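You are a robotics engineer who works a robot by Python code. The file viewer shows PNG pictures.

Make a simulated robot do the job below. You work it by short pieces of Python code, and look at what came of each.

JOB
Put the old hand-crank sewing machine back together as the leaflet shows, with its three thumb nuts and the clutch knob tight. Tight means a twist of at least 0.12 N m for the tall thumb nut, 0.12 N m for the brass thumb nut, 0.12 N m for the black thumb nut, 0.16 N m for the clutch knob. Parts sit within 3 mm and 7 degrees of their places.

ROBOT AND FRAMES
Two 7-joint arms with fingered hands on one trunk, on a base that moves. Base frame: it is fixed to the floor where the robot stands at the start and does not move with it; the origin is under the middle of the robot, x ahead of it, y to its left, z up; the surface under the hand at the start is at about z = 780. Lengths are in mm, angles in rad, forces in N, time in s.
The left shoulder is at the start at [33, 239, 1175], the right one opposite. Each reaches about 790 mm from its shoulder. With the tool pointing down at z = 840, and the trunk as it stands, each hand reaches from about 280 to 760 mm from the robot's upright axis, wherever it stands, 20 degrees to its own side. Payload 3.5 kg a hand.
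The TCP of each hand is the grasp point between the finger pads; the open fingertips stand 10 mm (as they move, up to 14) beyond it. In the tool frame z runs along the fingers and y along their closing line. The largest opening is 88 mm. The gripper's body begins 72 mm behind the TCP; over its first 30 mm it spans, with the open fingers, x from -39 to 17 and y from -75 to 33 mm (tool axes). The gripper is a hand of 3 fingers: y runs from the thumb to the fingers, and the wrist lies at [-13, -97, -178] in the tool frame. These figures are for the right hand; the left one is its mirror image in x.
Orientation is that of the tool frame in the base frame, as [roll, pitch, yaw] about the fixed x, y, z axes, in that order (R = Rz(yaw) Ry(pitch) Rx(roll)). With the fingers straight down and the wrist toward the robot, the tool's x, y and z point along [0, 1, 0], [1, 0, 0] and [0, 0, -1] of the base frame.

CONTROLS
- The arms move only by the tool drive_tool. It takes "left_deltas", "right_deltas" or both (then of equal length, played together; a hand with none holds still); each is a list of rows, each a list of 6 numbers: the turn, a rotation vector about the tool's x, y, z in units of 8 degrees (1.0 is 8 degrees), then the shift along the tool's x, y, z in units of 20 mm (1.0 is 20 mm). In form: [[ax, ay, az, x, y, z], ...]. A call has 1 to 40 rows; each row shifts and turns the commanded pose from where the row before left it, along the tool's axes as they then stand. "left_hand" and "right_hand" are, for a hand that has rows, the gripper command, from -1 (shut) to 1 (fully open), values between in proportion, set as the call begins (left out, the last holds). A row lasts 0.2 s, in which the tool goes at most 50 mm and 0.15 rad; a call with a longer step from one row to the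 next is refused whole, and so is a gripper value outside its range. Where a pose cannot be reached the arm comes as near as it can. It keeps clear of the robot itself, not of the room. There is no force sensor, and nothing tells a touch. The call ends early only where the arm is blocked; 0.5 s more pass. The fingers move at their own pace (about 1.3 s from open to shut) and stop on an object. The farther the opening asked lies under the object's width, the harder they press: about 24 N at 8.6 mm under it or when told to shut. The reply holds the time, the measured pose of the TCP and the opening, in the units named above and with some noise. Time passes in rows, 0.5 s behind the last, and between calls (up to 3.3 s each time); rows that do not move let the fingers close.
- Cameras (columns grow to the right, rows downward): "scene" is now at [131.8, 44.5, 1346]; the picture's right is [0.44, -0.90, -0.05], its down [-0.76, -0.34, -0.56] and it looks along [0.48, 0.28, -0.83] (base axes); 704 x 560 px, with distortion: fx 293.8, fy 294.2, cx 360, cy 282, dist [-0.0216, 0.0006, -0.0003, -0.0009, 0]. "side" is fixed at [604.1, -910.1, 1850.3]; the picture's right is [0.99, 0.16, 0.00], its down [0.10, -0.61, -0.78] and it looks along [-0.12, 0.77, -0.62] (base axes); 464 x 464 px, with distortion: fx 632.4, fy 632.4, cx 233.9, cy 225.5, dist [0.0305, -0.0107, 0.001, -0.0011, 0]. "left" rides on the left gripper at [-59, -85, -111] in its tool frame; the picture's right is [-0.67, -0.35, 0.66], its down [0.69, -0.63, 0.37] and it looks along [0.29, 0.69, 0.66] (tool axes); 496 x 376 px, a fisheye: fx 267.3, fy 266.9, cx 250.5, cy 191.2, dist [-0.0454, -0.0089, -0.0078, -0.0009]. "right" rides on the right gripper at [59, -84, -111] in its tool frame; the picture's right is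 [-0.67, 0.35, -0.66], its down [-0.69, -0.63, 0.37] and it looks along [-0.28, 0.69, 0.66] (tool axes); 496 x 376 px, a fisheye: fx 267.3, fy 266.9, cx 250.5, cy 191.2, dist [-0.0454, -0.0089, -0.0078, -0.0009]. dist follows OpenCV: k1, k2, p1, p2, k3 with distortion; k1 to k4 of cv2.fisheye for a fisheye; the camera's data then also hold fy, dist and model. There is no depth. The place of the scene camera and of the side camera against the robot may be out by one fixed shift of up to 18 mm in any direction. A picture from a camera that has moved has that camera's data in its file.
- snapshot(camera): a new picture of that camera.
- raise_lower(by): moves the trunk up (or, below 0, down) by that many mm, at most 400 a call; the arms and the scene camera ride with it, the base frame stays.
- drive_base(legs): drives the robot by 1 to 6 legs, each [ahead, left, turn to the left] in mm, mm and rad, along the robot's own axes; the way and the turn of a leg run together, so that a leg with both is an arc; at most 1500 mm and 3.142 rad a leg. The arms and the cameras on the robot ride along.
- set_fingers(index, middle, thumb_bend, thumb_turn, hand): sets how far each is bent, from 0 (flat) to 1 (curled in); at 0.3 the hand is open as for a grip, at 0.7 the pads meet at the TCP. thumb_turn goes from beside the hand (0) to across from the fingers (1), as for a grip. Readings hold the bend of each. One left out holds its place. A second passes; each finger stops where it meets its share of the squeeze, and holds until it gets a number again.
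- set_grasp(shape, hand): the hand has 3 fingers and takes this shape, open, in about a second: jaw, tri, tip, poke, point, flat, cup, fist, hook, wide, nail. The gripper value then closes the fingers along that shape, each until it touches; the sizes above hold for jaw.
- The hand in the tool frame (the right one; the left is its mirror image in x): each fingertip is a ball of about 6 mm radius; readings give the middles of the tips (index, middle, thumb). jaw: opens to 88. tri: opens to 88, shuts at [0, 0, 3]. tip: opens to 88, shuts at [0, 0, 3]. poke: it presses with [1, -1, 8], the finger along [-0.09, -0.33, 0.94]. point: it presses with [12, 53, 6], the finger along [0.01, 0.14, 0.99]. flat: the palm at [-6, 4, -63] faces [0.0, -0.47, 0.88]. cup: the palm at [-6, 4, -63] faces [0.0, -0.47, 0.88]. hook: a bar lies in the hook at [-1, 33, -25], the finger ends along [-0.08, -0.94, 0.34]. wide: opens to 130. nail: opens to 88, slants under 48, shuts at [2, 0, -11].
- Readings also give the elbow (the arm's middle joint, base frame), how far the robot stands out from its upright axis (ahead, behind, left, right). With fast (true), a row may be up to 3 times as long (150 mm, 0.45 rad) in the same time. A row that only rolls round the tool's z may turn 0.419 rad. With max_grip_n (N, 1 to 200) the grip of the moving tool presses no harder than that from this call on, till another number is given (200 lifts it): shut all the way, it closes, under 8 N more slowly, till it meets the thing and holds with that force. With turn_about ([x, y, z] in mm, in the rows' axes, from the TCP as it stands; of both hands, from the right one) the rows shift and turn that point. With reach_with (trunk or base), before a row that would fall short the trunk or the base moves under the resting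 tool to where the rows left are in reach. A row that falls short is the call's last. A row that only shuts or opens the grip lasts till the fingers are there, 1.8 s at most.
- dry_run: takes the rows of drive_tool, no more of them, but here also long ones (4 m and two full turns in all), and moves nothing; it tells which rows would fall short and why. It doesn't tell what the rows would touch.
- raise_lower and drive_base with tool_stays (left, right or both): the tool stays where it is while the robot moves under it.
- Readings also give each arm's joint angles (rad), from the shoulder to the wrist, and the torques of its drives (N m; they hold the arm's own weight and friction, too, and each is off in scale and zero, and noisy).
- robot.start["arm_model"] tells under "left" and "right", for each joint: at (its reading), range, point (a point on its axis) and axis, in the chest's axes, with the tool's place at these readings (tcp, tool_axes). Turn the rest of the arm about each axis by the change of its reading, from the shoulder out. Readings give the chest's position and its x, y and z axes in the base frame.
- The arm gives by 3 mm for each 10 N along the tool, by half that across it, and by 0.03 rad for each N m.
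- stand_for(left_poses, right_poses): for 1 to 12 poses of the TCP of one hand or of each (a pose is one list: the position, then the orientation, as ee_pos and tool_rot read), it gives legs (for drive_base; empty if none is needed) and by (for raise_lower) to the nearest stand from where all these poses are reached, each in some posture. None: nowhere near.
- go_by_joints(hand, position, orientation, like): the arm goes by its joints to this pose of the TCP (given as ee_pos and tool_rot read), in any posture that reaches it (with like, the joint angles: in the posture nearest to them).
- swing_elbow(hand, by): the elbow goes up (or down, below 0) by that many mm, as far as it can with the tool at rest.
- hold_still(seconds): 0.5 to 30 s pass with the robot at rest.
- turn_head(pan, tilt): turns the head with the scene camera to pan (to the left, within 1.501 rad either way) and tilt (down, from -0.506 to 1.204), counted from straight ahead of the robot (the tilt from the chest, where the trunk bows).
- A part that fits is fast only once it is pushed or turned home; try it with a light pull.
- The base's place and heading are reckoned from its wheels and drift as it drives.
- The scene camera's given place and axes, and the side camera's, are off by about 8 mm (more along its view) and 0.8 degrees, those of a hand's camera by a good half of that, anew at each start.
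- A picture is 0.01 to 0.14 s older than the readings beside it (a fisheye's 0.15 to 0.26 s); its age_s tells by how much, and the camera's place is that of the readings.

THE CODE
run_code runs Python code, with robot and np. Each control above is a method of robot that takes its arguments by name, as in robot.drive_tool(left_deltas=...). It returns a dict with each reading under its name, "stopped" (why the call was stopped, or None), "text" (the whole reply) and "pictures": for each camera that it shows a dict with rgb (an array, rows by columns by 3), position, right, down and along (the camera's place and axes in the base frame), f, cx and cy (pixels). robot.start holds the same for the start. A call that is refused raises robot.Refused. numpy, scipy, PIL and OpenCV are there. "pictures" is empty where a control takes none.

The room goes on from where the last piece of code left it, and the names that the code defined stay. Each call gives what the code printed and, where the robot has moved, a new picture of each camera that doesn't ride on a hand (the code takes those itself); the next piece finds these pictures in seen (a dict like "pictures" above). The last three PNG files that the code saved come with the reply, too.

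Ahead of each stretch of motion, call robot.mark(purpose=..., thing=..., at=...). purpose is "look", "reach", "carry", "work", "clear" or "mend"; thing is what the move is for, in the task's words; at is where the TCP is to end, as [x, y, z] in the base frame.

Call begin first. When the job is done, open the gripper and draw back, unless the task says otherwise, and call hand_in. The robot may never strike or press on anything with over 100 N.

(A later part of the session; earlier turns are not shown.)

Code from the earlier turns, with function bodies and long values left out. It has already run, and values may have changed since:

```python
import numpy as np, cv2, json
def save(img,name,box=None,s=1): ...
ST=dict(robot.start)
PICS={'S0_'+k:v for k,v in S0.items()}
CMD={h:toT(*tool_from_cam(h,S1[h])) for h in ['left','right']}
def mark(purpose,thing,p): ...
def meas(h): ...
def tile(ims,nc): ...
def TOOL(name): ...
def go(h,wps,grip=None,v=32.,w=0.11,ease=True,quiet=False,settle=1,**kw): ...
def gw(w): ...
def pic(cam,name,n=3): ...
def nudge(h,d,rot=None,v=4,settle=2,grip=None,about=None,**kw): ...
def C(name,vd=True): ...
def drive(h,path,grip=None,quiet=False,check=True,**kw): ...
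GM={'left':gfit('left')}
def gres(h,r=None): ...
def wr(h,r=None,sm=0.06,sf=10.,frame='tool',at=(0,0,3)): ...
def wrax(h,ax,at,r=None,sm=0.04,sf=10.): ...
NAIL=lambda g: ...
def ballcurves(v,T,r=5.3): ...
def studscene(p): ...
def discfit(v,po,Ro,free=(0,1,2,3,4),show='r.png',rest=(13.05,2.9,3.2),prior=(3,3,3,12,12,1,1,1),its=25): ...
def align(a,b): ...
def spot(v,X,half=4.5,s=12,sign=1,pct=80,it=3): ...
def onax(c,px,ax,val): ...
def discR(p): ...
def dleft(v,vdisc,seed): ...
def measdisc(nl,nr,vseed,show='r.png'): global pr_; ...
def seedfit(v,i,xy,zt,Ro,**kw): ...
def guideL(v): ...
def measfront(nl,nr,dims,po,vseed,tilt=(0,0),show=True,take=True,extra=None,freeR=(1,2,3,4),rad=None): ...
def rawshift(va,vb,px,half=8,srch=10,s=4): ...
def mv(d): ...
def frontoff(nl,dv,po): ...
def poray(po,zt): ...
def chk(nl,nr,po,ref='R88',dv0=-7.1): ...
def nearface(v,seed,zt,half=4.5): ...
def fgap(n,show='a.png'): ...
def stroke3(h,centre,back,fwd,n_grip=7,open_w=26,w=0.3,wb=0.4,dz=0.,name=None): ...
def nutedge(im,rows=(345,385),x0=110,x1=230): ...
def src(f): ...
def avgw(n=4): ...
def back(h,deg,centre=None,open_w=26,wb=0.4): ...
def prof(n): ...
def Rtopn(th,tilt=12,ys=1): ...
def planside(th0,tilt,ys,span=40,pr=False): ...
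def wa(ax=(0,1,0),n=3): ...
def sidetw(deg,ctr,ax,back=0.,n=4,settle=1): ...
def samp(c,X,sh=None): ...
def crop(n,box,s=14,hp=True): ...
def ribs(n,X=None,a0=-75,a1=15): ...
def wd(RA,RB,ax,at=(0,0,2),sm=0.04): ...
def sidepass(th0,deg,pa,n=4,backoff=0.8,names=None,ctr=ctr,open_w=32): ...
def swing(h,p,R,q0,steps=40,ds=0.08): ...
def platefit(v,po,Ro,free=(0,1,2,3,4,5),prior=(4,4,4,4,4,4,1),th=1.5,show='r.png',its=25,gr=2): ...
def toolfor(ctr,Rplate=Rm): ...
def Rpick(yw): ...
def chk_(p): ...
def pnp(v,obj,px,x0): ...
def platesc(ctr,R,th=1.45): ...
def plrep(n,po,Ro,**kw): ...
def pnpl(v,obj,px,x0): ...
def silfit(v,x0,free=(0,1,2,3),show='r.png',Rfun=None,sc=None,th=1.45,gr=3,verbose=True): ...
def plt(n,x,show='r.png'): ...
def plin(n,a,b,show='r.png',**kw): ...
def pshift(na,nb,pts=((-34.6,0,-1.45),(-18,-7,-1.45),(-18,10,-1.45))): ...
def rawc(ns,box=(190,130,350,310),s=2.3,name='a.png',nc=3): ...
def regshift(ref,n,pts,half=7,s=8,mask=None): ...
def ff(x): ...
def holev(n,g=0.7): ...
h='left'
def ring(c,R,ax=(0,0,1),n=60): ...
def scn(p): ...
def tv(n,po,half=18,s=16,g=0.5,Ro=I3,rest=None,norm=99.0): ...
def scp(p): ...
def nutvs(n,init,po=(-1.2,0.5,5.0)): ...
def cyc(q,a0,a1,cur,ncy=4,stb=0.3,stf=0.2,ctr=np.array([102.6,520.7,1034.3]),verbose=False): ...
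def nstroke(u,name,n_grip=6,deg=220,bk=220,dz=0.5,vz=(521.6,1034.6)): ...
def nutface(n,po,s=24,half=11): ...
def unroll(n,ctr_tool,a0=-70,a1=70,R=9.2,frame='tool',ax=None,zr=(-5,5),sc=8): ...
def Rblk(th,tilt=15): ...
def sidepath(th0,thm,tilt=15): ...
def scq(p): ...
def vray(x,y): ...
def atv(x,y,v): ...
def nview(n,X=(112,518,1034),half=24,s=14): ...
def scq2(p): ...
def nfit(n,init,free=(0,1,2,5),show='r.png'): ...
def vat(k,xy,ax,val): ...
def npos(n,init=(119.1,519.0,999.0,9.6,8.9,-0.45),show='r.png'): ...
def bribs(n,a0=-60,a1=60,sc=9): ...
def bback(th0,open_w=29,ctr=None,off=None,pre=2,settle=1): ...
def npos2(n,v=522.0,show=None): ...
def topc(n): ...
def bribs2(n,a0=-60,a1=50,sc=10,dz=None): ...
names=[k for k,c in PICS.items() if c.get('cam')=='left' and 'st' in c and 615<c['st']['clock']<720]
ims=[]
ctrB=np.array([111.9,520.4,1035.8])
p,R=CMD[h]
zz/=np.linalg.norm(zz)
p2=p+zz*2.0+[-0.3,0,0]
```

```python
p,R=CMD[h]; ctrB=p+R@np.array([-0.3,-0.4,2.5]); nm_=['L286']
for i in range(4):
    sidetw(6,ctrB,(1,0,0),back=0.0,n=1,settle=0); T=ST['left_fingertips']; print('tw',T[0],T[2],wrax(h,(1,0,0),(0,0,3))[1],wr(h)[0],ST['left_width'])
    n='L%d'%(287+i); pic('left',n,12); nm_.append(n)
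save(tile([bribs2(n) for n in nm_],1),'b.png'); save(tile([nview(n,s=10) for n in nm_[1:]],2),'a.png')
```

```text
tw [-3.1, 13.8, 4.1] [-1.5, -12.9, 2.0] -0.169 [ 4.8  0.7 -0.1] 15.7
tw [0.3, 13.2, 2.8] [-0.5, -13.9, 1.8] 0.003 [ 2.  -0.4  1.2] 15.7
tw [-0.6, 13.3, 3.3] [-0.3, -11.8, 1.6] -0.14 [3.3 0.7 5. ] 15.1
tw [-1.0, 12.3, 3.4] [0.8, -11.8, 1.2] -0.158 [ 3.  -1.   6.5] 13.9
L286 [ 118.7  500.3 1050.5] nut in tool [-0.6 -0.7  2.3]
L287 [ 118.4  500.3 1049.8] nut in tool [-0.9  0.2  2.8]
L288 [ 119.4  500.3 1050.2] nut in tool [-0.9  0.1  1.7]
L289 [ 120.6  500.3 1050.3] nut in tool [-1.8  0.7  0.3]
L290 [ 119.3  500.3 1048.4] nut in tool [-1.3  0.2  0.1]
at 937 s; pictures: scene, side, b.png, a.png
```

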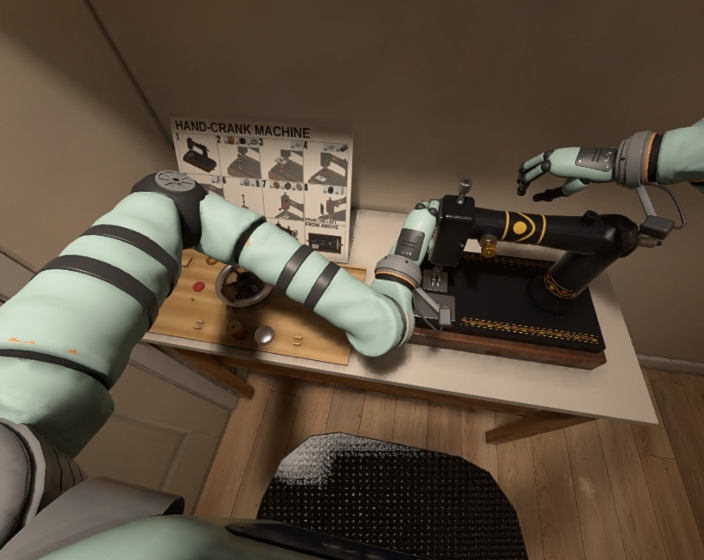

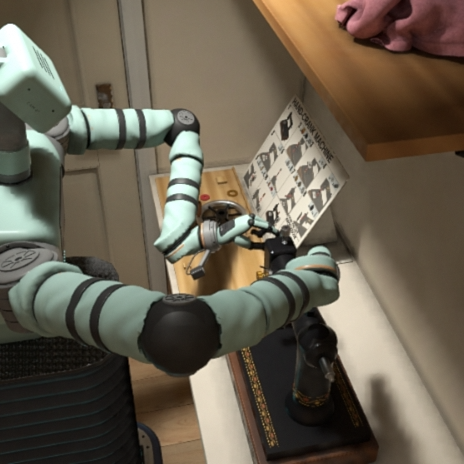

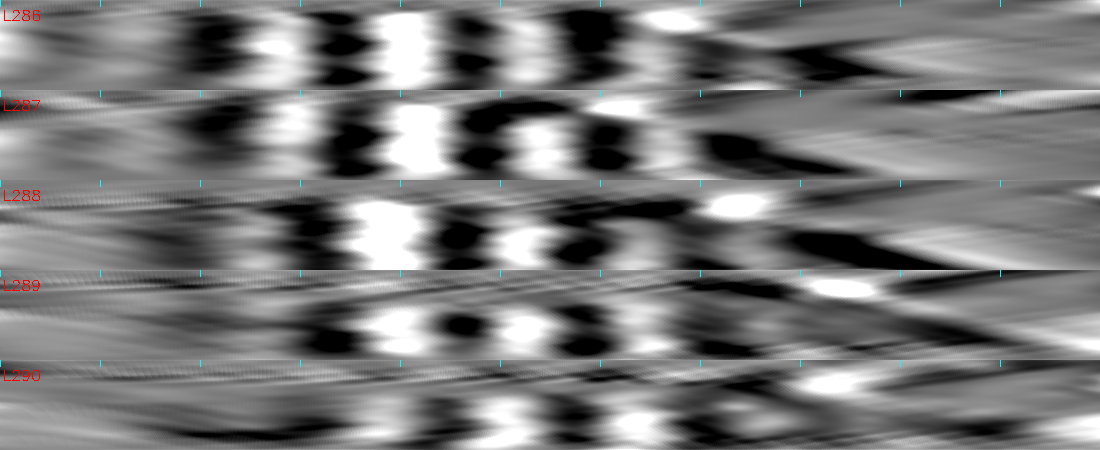

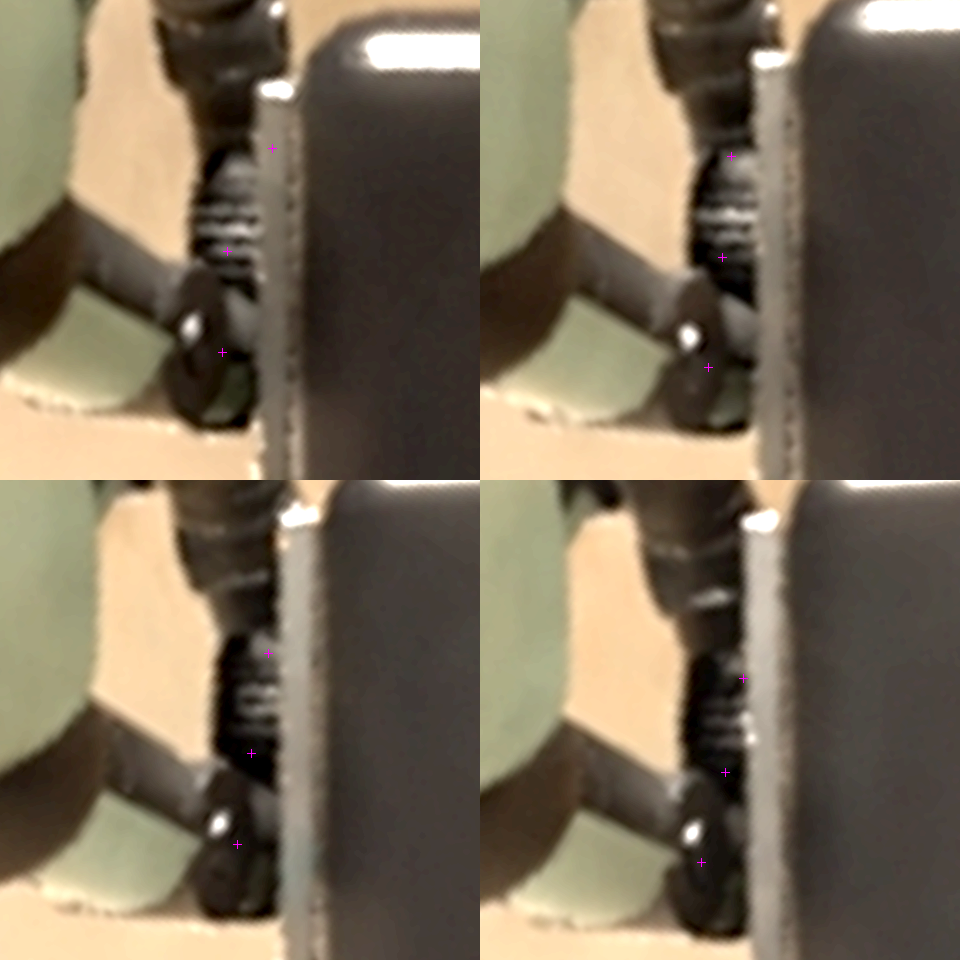

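```python
def nutz(n):
    t=topc(n); nm=np.array([t[0]-7.6,522.0,t[2]-17.1]); pt,Rt_=TOOL(n); return ((nm-pt)@Rt_).round(1)
p,R=CMD[h]; zz=np.array([0,R[1,2],R[2,2]]); zz/=np.linalg.norm(zz); nm_=['L290']
for i in range(3):
    nudge(h,-zz*1.5,v=3,settle=0,quiet=True); T=ST['left_fingertips']; n='L%d'%(291+i); pic('left',n,8); nm_.append(n); z_=nutz(n); F=wr(h,sm=0.1)[0]
    print('pull',(i+1)*1.5,T[0],T[2],'F',F,'w',ST['left_width'],'nut',z_,'err',((meas(h)[0]-CMD[h][0])@R).round(1))
    if z_[2]>3.5 or F[2]>20: break
save(tile([nview(n,s=10) for n in nm_],2),'a.png')
```

```text
pull 1.5 [-1.0, 12.3, 3.4] [0.8, -11.8, 1.2] F [ 3.7 -0.7 10.1] w 13.8 nut [-1.1  1.5 -0.1] err [ 2.7 -1.6  4.4]
pull 3.0 [-0.9, 13.4, 2.3] [0.8, -11.8, 1.2] F [ 3.5  0.4 12.3] w 13.8 nut [-0.9  1.4  0.1] err [ 2.9 -1.8  5.7]
pull 4.5 [-0.9, 13.4, 2.3] [1.0, -12.5, 2.3] F [3.4 1.3 8.3] w 13.2 nut [-0.1  1.4  2.8] err [ 1.1 -1.8  4.2]
at 939 s; pictures: scene, side, a.png
```

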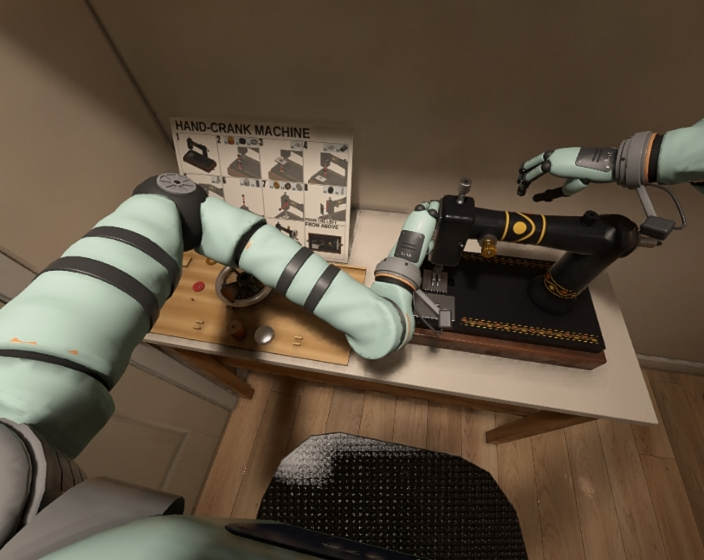

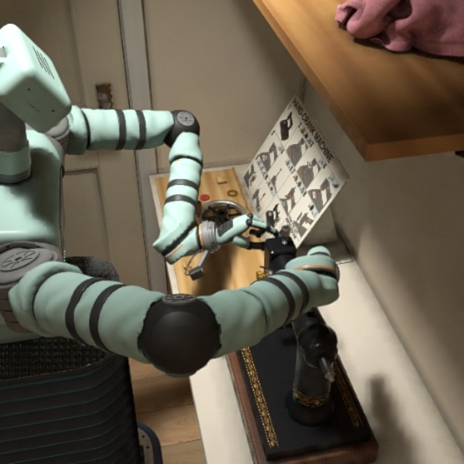

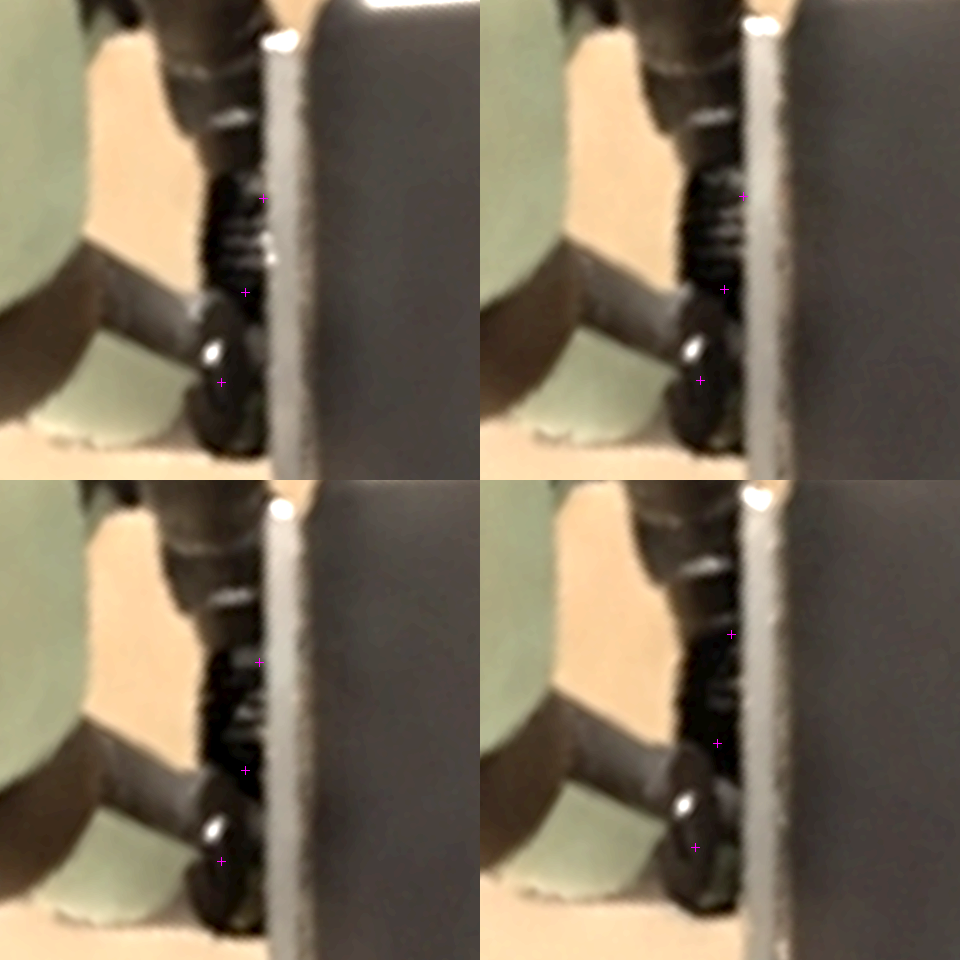

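```python
mark('work','black thumb nut',ctrB)
bback(42,open_w=40,ctr=ctrB+[-1.0,0,0],off=np.array([-0.3,-0.4,2.5]),pre=3,settle=2); print(ST['left_fingertips'],wr(h,sm=0.1)[0]); pic('left','L294',10); print(nutz('L294'))
save(nview('L294'),'a.png')
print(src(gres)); print(GM['left'].keys())
```

```text
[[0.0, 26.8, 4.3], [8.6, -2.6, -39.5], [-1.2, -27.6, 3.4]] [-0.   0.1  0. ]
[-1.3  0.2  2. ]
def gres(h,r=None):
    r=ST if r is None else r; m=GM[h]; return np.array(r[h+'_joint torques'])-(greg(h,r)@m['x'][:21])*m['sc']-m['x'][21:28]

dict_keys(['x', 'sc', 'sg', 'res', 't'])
at 943 s; pictures: scene, side, a.png
```

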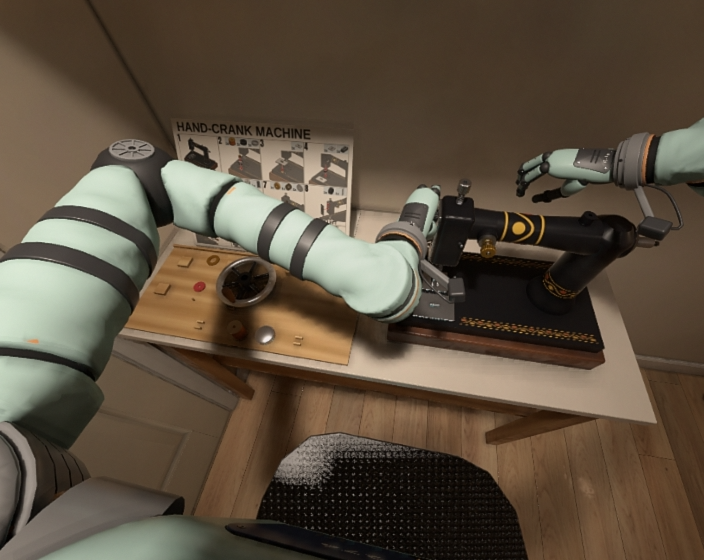

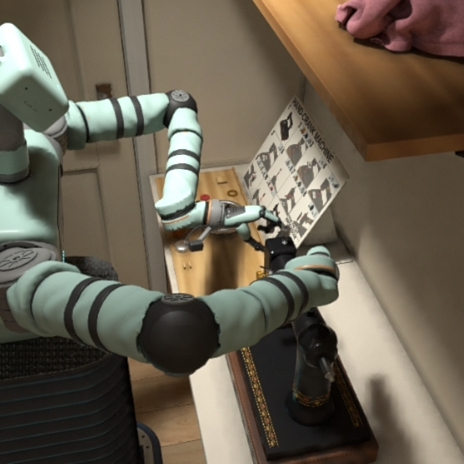

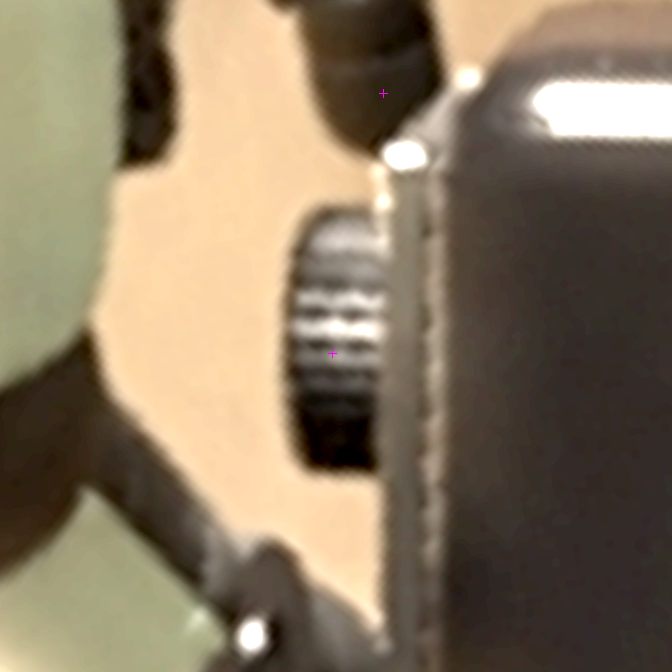

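```python
def padrep(name,k=0):
    pic('left',name,8); z_=nutz(name); T=np.array(ST['left_fingertips'][k]); F=wr(h,sm=0.03,sf=30,at=T)[0]
    nrm=(T-z_)[1:]; d=np.linalg.norm(nrm); nrm/=d; tg=np.array([-nrm[1],nrm[0]])
    N=F[1:]@nrm; ft=F[1:]@tg
    print(name,'tip',T,'nut',z_,'d %.1f'%d,'F',F,'N %.1f ft %.1f mu %.2f T %.3f'%(N,ft,ft/max(N,.1),ft*0.0093),'err',((meas(h)[0]-CMD[h][0])@CMD[h][1]).round(1)); return N,ft
p,R=CMD[h]; yy=R[:,1]; zz=np.array([0,R[1,2],R[2,2]]); zz/=np.linalg.norm(zz)
nudge(h,-yy*12.5-zz*1.0,v=5,settle=0,quiet=True); N,ft=padrep('L295'); i=0
while N<8 and i<4:
    nudge(h,-yy*2.2,v=3,settle=0,quiet=True); i+=1; N,ft=padrep('L295_%d'%i)
save(nview('L295_%d'%i if i else 'L295'),'a.png')
```

```text
L295 tip [-0.2 28.   3.6] nut [-0.1 12.9  5.9] d 15.3 F [-0.2  1.5  0.5] N 1.4 ft 0.7 mu 0.51 T 0.007 err [-0.3 -0.9 -0.8]
L295_1 tip [ 0.3 29.7  3.2] nut [-1.1 15.5  5.1] d 14.3 F [ 0.3  2.8 -0.8] N 2.9 ft -0.4 mu -0.15 T -0.004 err [ 0.5 -0.6 -0.9]
L295_2 tip [ 0.3 29.7  3.2] nut [-0.8 15.6  3.9] d 14.1 F [-0.2  4.6  0.2] N 4.6 ft 0.4 mu 0.09 T 0.004 err [-0.1  1.1  0.3]
L295_3 tip [-0.4 30.   3.4] nut [-0.7 17.1  3.7] d 12.9 F [ 1.   8.3 -0.8] N 8.3 ft -0.6 mu -0.07 T -0.006 err [-0.4  1.7  0.4]
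at 945 s; pictures: scene, side, a.png
```

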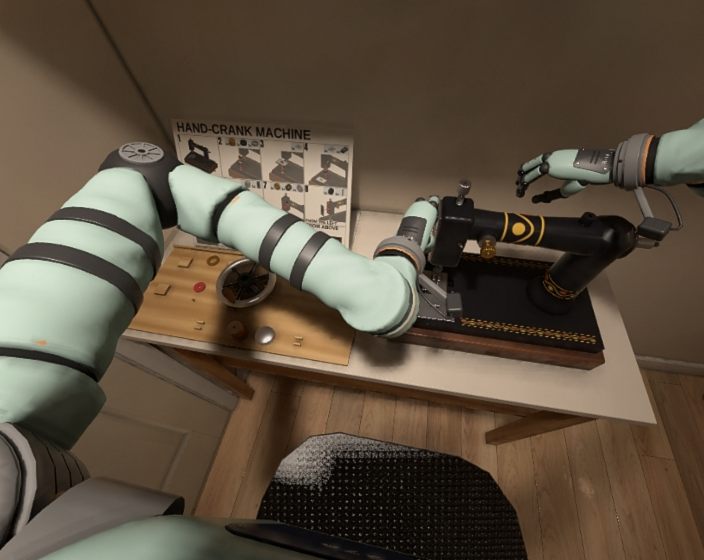

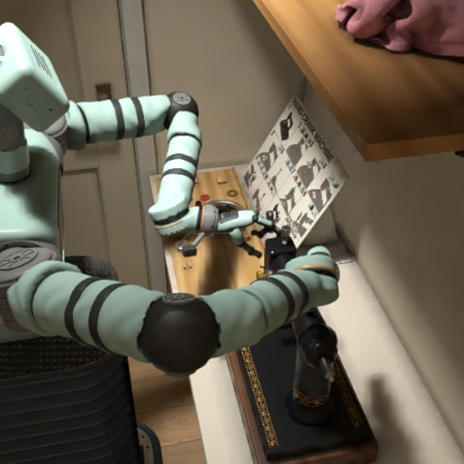

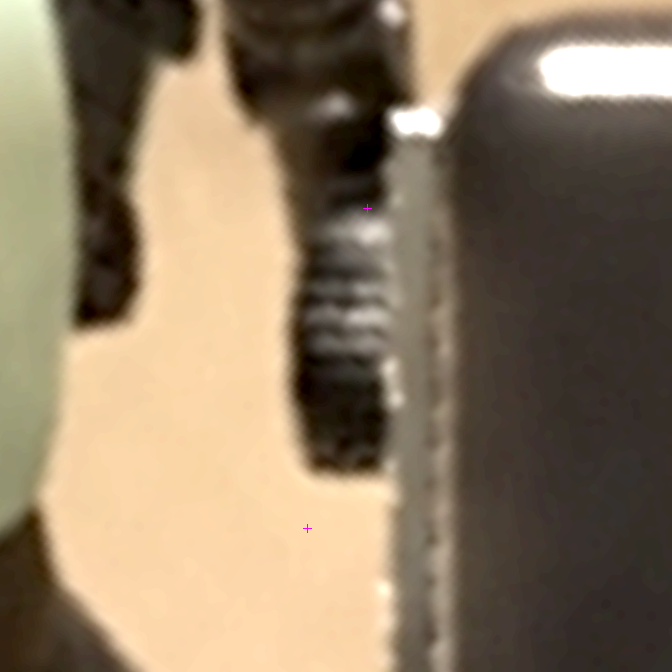

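```python
nm_=['L295_3']
for i in range(4):
    nudge(h,-zz*1.6-yy*0.3,v=3,settle=0,quiet=True); n='L296_%d'%i; N,ft=padrep(n); nm_.append(n)
    if nutz(n)[2]>8: break
save(tile([bribs2(n) for n in nm_],1),'b.png')
```

```text
L296_0 tip [ 1.2 30.   4.3] nut [-0.5 16.7  3.7] d 13.3 F [-0.1 10.7  1.6] N 10.8 ft 1.1 mu 0.10 T 0.010 err [0.4 1.3 2.1]
L296_1 tip [-0.5 29.   3.5] nut [-0.2 16.   4.4] d 13.0 F [ 0.7 12.9  4.1] N 12.6 ft 5.0 mu 0.40 T 0.046 err [0.7 4.4 1.7]
L296_2 tip [ 0.1 27.9  4. ] nut [-0.  15.9  4.9] d 12.0 F [ 2.  14.8  4.3] N 14.4 ft 5.4 mu 0.37 T 0.050 err [0.3 4.2 4.7]
L296_3 tip [-1.6 26.3  3.9] nut [ 1.1 16.5 10.2] d 11.7 F [-1.  13.8 -1.5] N 12.4 ft 6.2 mu 0.50 T 0.058 err [-1.1  2.9 -0.9]
L295_3 [ 120.1  500.3 1050.3] nut in tool [-0.7 17.1  3.7]
L296_0 [ 117.5  500.3 1050.4] nut in tool [-0.5 16.7  3.7]
L296_1 [ 119.6  500.3 1051.1] nut in tool [-0.2 16.   4.4]
L296_2 [ 117.8  500.3 1051.6] nut in tool [-0.  15.9  4.9]
L296_3 [ 119.6  500.3 1051. ] nut in tool [ 1.1 16.5 10.2]
at 948 s; pictures: scene, side, b.png
```

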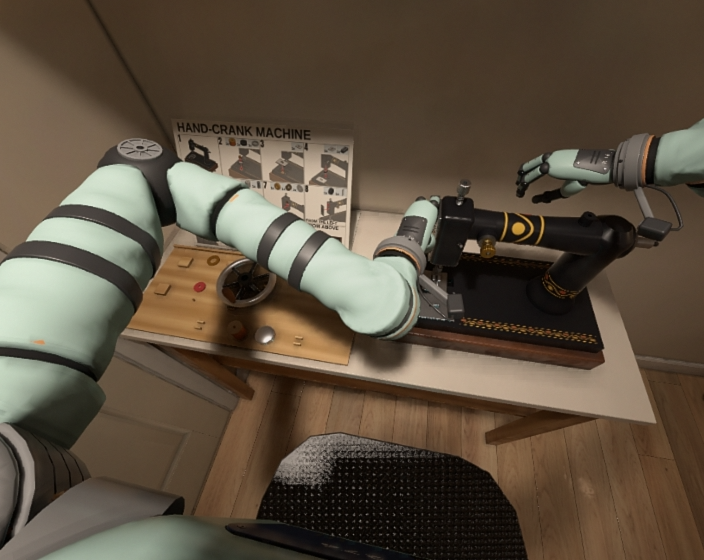

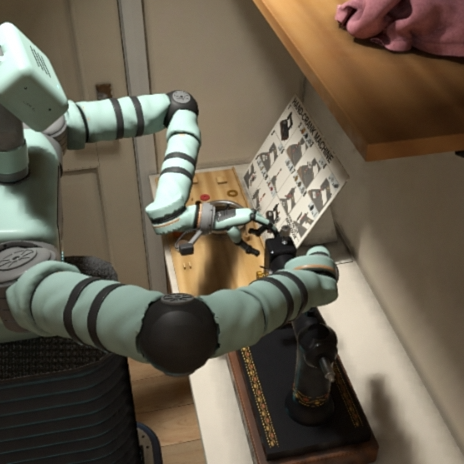

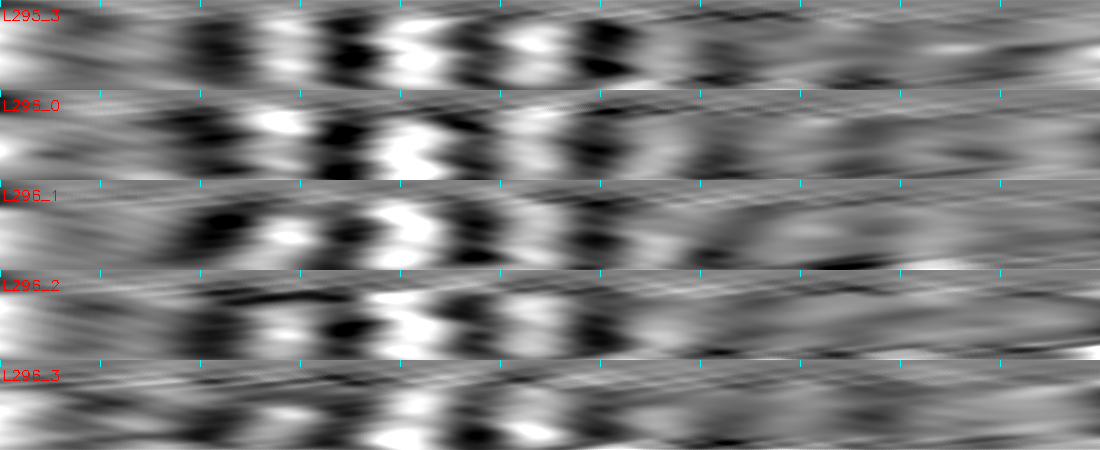

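```python
p,R=CMD[h]; pc=ctrB+[-1.0,0,0]-R@np.array([-0.3,-0.4,2.5])
go(h,[(p+yy*8,R),(pc-zz*0.3,R)],v=5,ease=False,settle=1,quiet=True); pic('left','L297',8); print(nutz('L297'),ST['left_fingertips'],wr(h,sm=0.1)[0])
save(nview('L297'),'a.png')
```

```text
[-0.   1.6  3.1] [[-1.0, 20.8, 3.2], [8.6, -2.6, -39.5], [0.1, -26.6, 2.6]] [0.2 0.5 0.9]
at 950 s; pictures: scene, side, a.png
```

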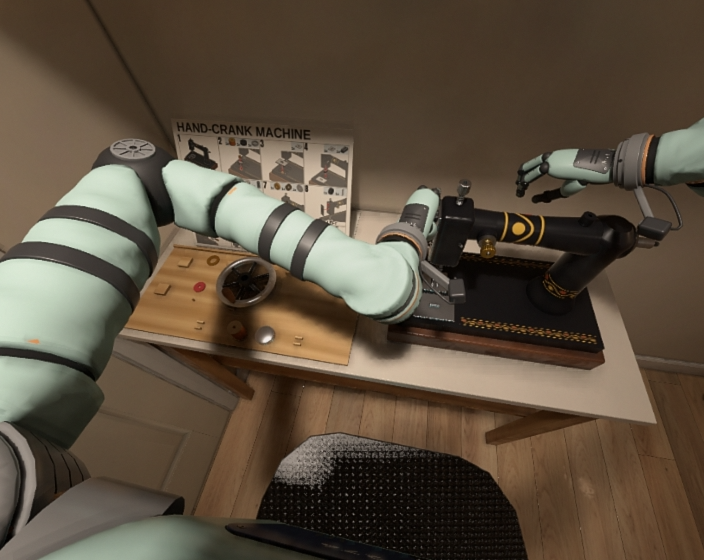

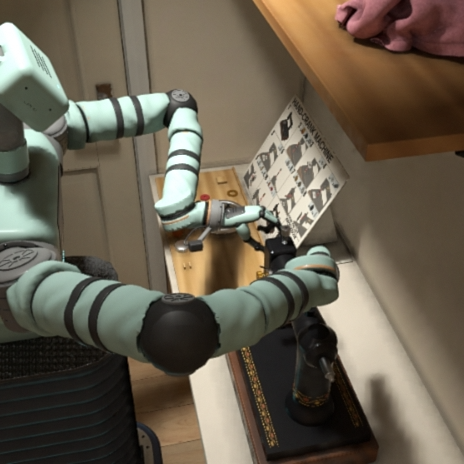

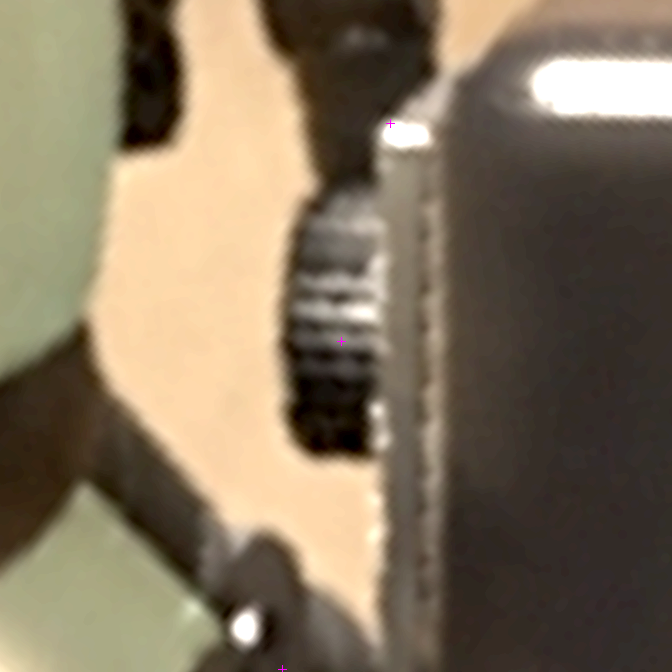

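```python
def pinrep(name,n=8):
    pic('left',name,n); z_=nutz(name); T=np.array(ST['left_fingertips']); F=wr(h,sm=0.15,sf=30,at=z_)[0]
    print(name,'idx',T[0],'th',T[2],'nut',z_,'di %.1f dt %.1f'%(np.linalg.norm((T[0]-z_)[1:]),np.linalg.norm((T[2]-z_)[1:])),'F',F,'w',ST['left_width'],'err',((meas(h)[0]-CMD[h][0])@CMD[h][1]).round(1)); return F,z_
p,R=CMD[h]
drive(h,[(p+yy*1.0,R)]*6,grip=-1,max_grip_n=200,quiet=True); F,z_=pinrep('L298')
for i in range(4):
    nudge(h,yy*2.0,v=3,settle=0,quiet=True); F,z_=pinrep('L298_%d'%i)
    if F[1]<-14: break
save(nview('L298_%d'%i),'a.png')
```

```text
L298 idx [ 0.  11.9  2.5] th [ -0.4 -12.    2.3] nut [-0.2 -0.5  2.7] di 12.4 dt 11.5 F [ 1.7 -0.4 -0.4] w 13.1 err [-1.1 -1.3  1.4]
L298_0 idx [-0.3 11.5  2.7] th [  0.4 -15.8   2.2] nut [-0.3 -2.1  2. ] di 13.6 dt 13.7 F [ 1.1 -4.1  0. ] w 15.3 err [-0.5 -1.7  0.6]
L298_1 idx [-0.6 10.2  1.3] th [ -0.4 -15.2   3.2] nut [-0.1 -2.5  2.7] di 12.8 dt 12.7 F [ 2.  -8.  -0.2] w 13.3 err [-0.5 -3.   0.7]
L298_2 idx [-0.8  8.3  1.5] th [ -0.4 -15.2   3.2] nut [-0.1 -3.2  2.4] di 11.5 dt 12.0 F [  2.4 -10.4  -1. ] w 12.7 err [-0.7 -4.4  0.7]
L298_3 idx [-1.2  8.   2.5] th [  0.  -18.1   2.7] nut [-0.4 -4.8  2. ] di 12.8 dt 13.3 F [  0.2 -11.7  -0.1] w 12.7 err [-0.5 -5.4  1.6]
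at 954 s; pictures: scene, side, a.png
```

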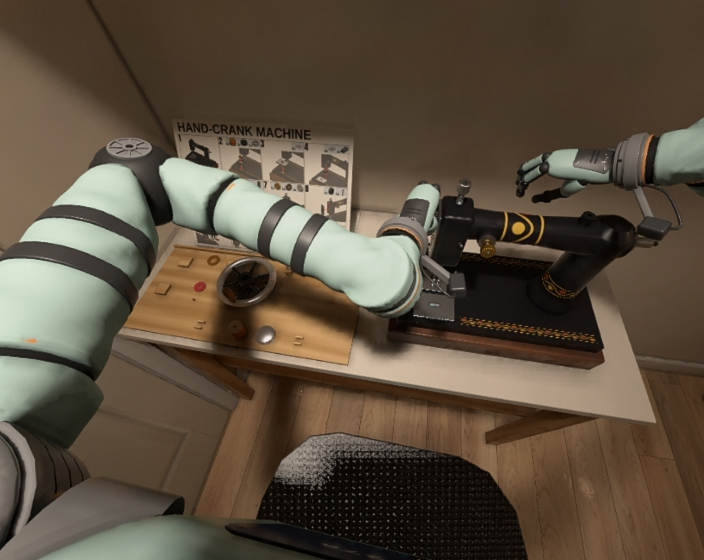

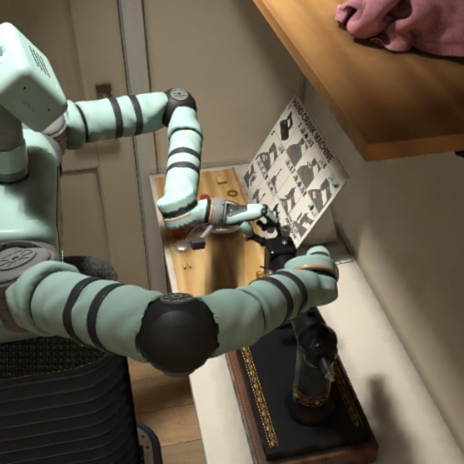

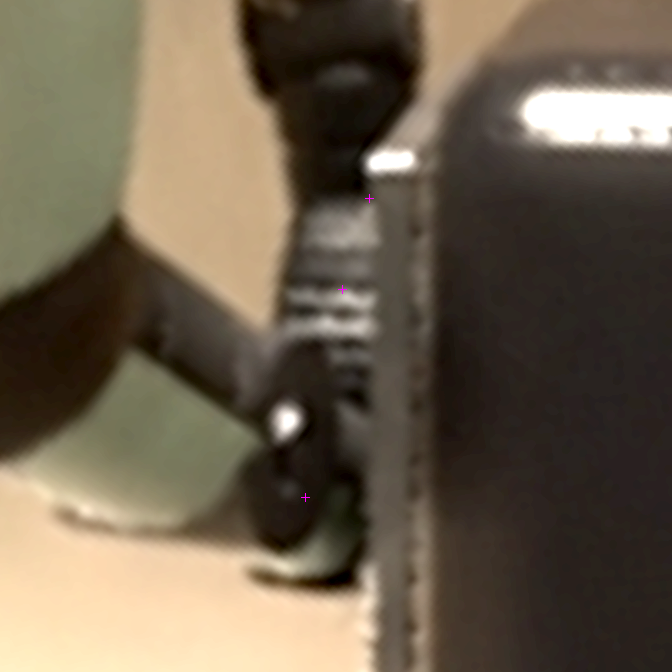

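```python
p,R=CMD[h]; ctrC=p-8*yy+R@np.array([-0.2,-0.3,2.5]); print(ctrC); nm_=['L298_3']
for i in range(3):
    sidetw(5,ctrC,(1,0,0),back=0.0,n=1,settle=0); n='L299_%d'%i; F,z_=pinrep(n,12); nm_.append(n)
    if abs(z_[2]-2.5)>3.5: break
save(tile([bribs2(n) for n in nm_],1),'b.png'); save(tile([nview(n,s=10) for n in nm_],2),'a.png')
```

```text
[ 110.529  522.14  1034.914]
L299_0 idx [-1.2  8.   2.5] th [  0.6 -17.9   2.9] nut [-0.2 -5.2  3.5] di 13.2 dt 12.7 F [ 0.8 -9.8 -1.8] w 12.6 err [-1.9 -5.7 -1.6]
L299_1 idx [-1.   6.   1.3] th [  0.6 -17.9   2.9] nut [ 0.5 -5.5  5.9] di 12.4 dt 12.8 F [  0.  -12.1  -5.2] w 12.6 err [-1.1 -4.  -2.6]
L299_2 idx [-1.   6.   1.3] th [  0.3 -17.    3.5] nut [ 1.2 -5.3  6.7] di 12.5 dt 12.1 F [  1.  -13.4  -9.4] w 12.6 err [-2.7 -3.9 -4.2]
L298_3 [ 118.7  500.3 1050.1] nut in tool [-0.4 -4.8  2. ]
L299_0 [ 118.7  500.3 1051.5] nut in tool [-0.2 -5.2  3.5]
L299_1 [ 118.6  500.3 1050.3] nut in tool [ 0.5 -5.5  5.9]
L299_2 [ 119.6  500.3 1049.5] nut in tool [ 1.2 -5.3  6.7]
at 956 s; pictures: scene, side, b.png, a.png
```

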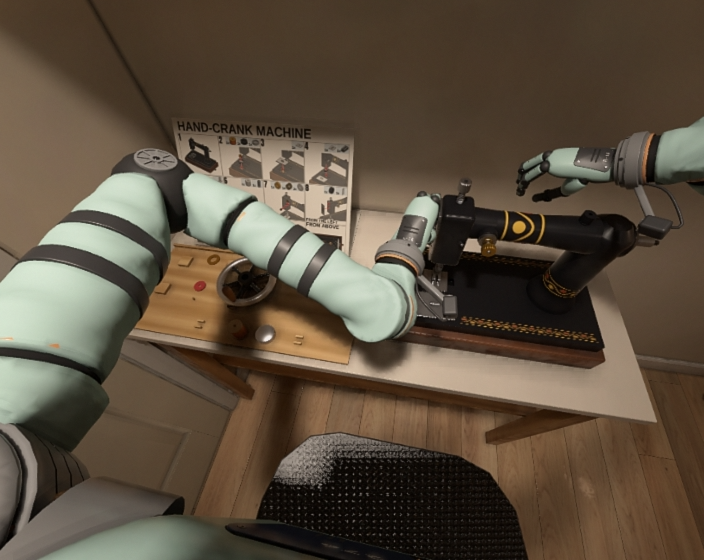

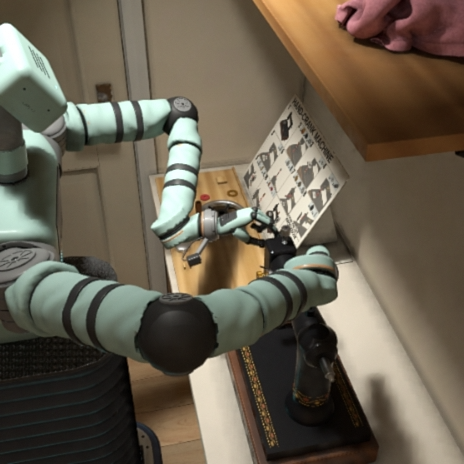

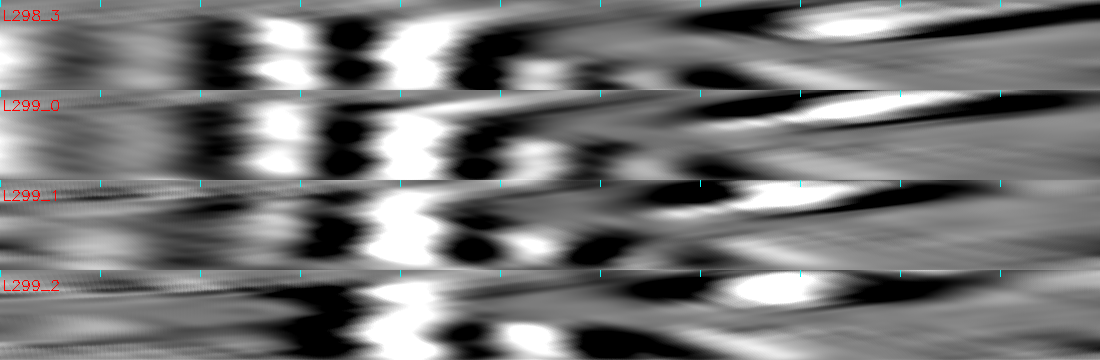

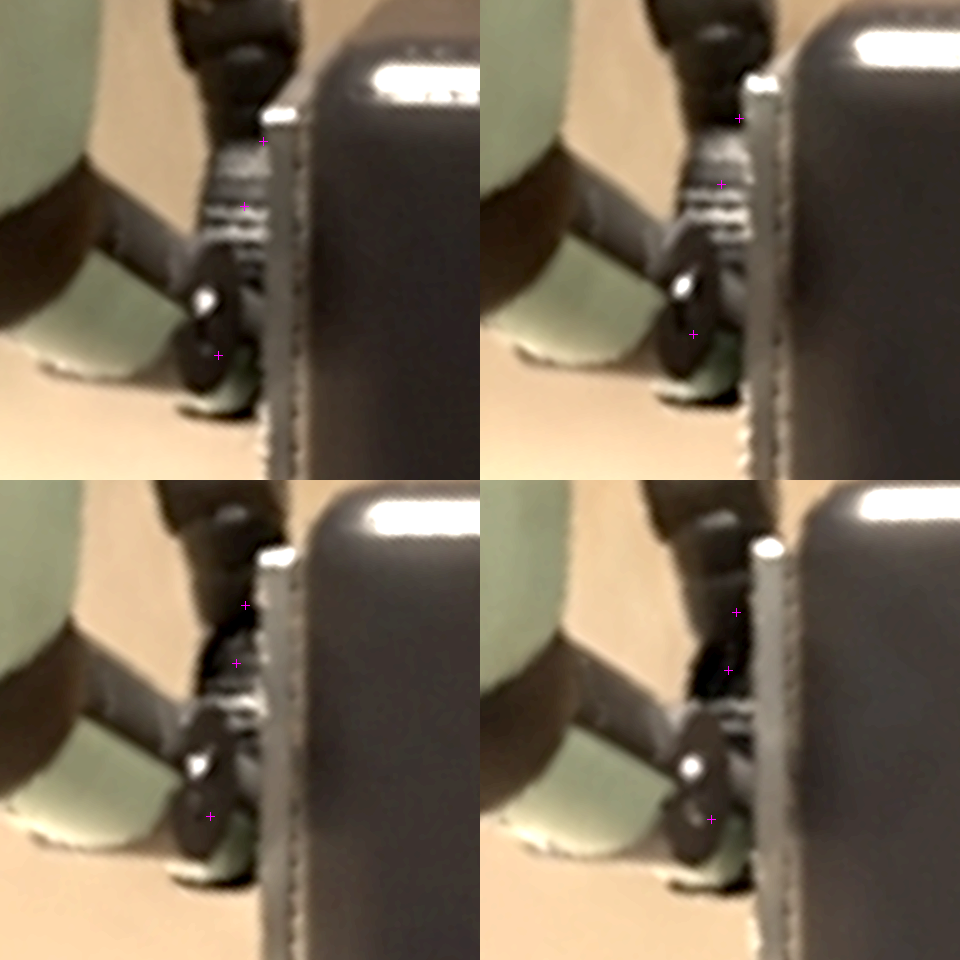

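```python
p,R=CMD[h]
go(h,[(p-R[:,1]*7+R[:,2]*0,R)],v=5,ease=False,settle=0,grip=gw(33),quiet=True)
bback(42,open_w=33,ctr=ctrC+[-0.3,0,0],off=np.array([-0.2,3.5,-0.3]),pre=0,settle=2); F,z_=pinrep('L300')
save(nview('L300'),'a.png')
```

```text
L300 idx [ 0.6 22.2  3.6] th [  0.2 -24.2   1.9] nut [-1.3  2.9  0.4] di 19.6 dt 27.1 F [-0.1  0.2  0.1] w 34.5 err [-0.3 -1.6 -0.9]
at 958 s; pictures: scene, side, a.png
```

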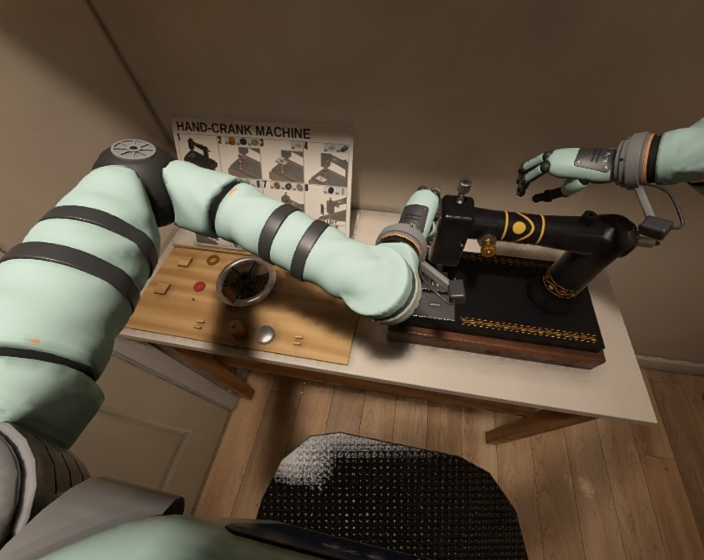

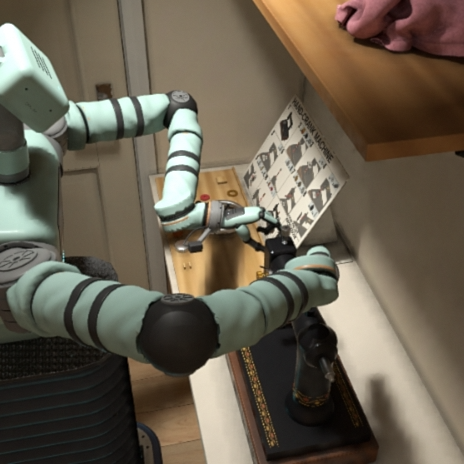

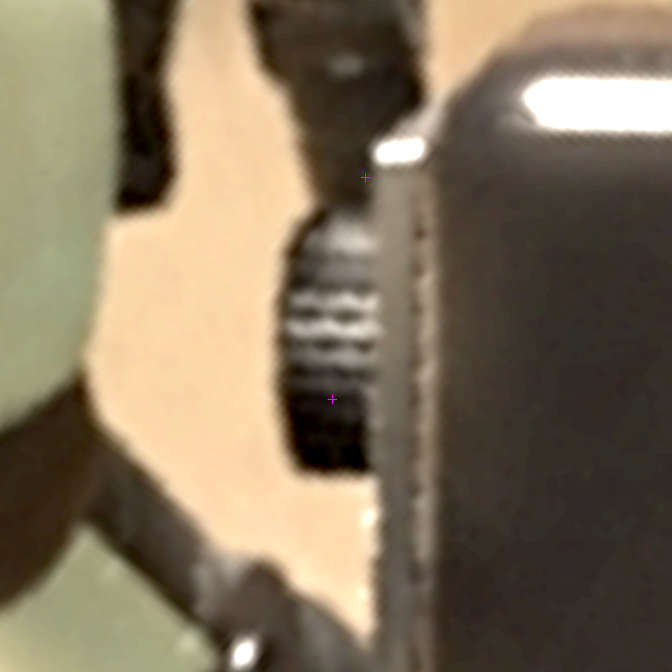

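```python
p,R=CMD[h]; yy=R[:,1]; p0_=p+[0.4,0,0]
ctrD=p0_+R@np.array([-0.8,2.9,0.3]); print(ctrD)
drive(h,[(p0_,R)]*7,grip=-1,max_grip_n=200,quiet=True); F,z_=pinrep('L301')
drive(h,[(p0_+yy*t,R) for t in (2,4.5,7,9.5,11.5,12,12)],quiet=True); F,z_=pinrep('L302',12)
save(tile([nview('L301'),nview('L302')],2),'a.png')
```

```text
[ 111.364  521.978 1034.197]
L301 idx [ 0.2 15.1  3.1] th [  1.8 -11.1   2. ] nut [-0.8  2.1 -0.1] di 13.4 dt 13.4 F [ 2.6 -0.2  1.3] w 16.3 err [0.1 0.3 1.3]
L302 idx [-1.2 10.5  2.8] th [ 4.5  4.5 -1.3] nut [ -1.2 -11.6   1.3] di 22.2 dt 16.3 F [ 4.8  7.1 -1.1] w 5.7 err [ 0.6  2.6 -1. ]
at 962 s; pictures: scene, side, a.png
```

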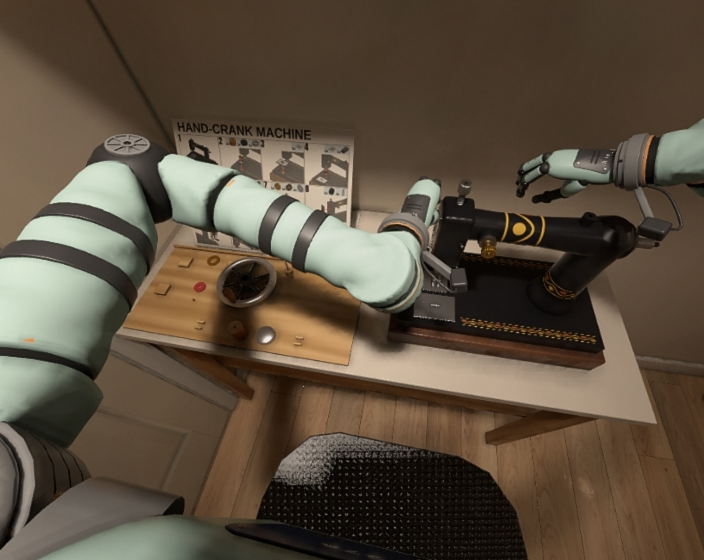

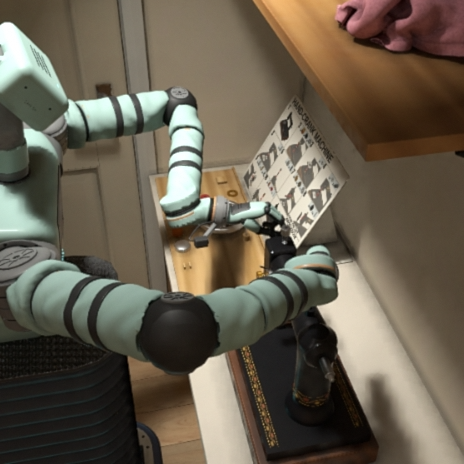

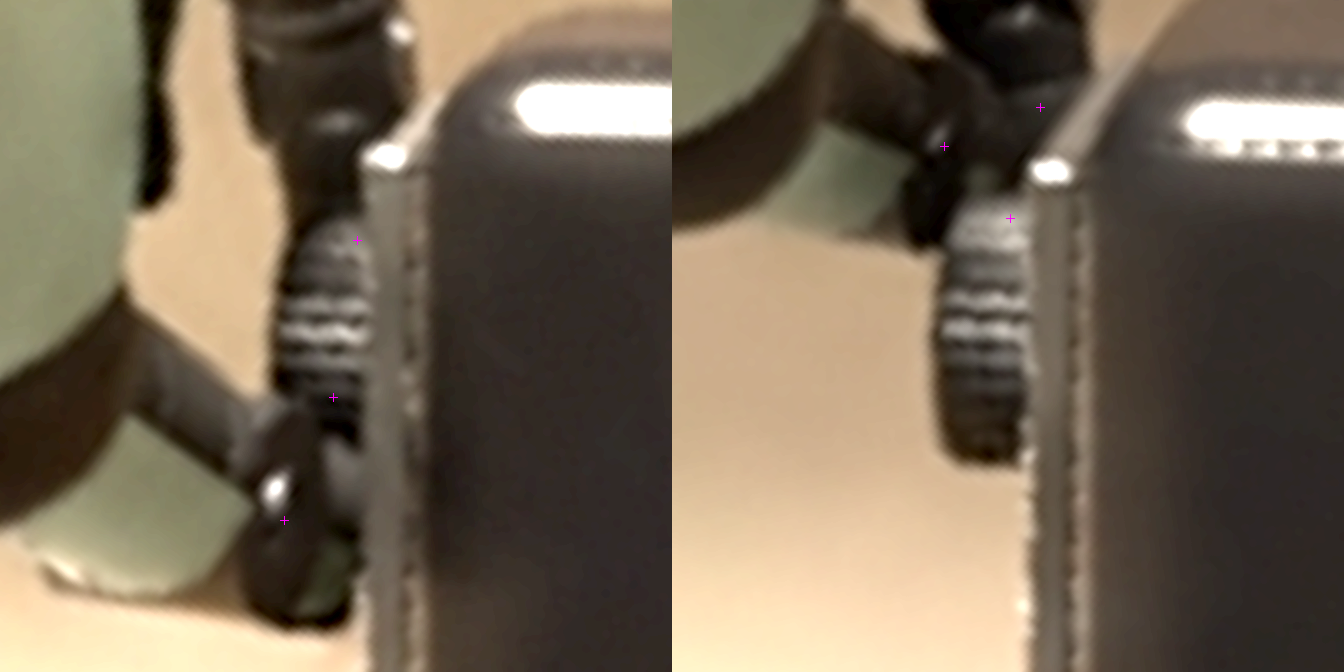

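```python
mark('mend','black thumb nut',ctrD)
p,R=CMD[h]; zz=np.array([0,R[1,2],R[2,2]]); zz/=np.linalg.norm(zz)
pt_=ctrD+[0.3,0,0]-R@np.array([-0.5,-2.5,4.3])
go(h,[(p+yy*5-zz*6+[-4,0,0],R),(p+yy*2-zz*17+[-4,0,0],R)],v=7,ease=False,settle=0,quiet=True)
go(h,[(pt_-zz*15+[-3,0,0],R,4),(pt_-zz*5+[-0.5,0,0],R,4),(pt_,R,3)],ease=False,settle=2,grip=gw(32),quiet=True); F,z_=pinrep('L303',12)
save(nview('L303'),'a.png'); save(tile([bribs2(n) for n in ('L297','L300','L303')],1),'b.png')
```

```text
L303 idx [ 0.1 21.5  2.7] th [  0.2 -23.4   1.9] nut [-0.6 -3.3  3.7] di 24.8 dt 20.2 F [-0.1  0.5  0.8] w 33.6 err [ 0.3 -0.5 -0.4]
L297 [ 119.5  500.3 1051.1] nut in tool [-0.   1.6  3.1]
L300 [ 119.2  500.3 1049.6] nut in tool [-1.3  2.9  0.4]
L303 [ 118.3  500.3 1050.4] nut in tool [-0.6 -3.3  3.7]
at 965 s; pictures: scene, side, a.png, b.png
```

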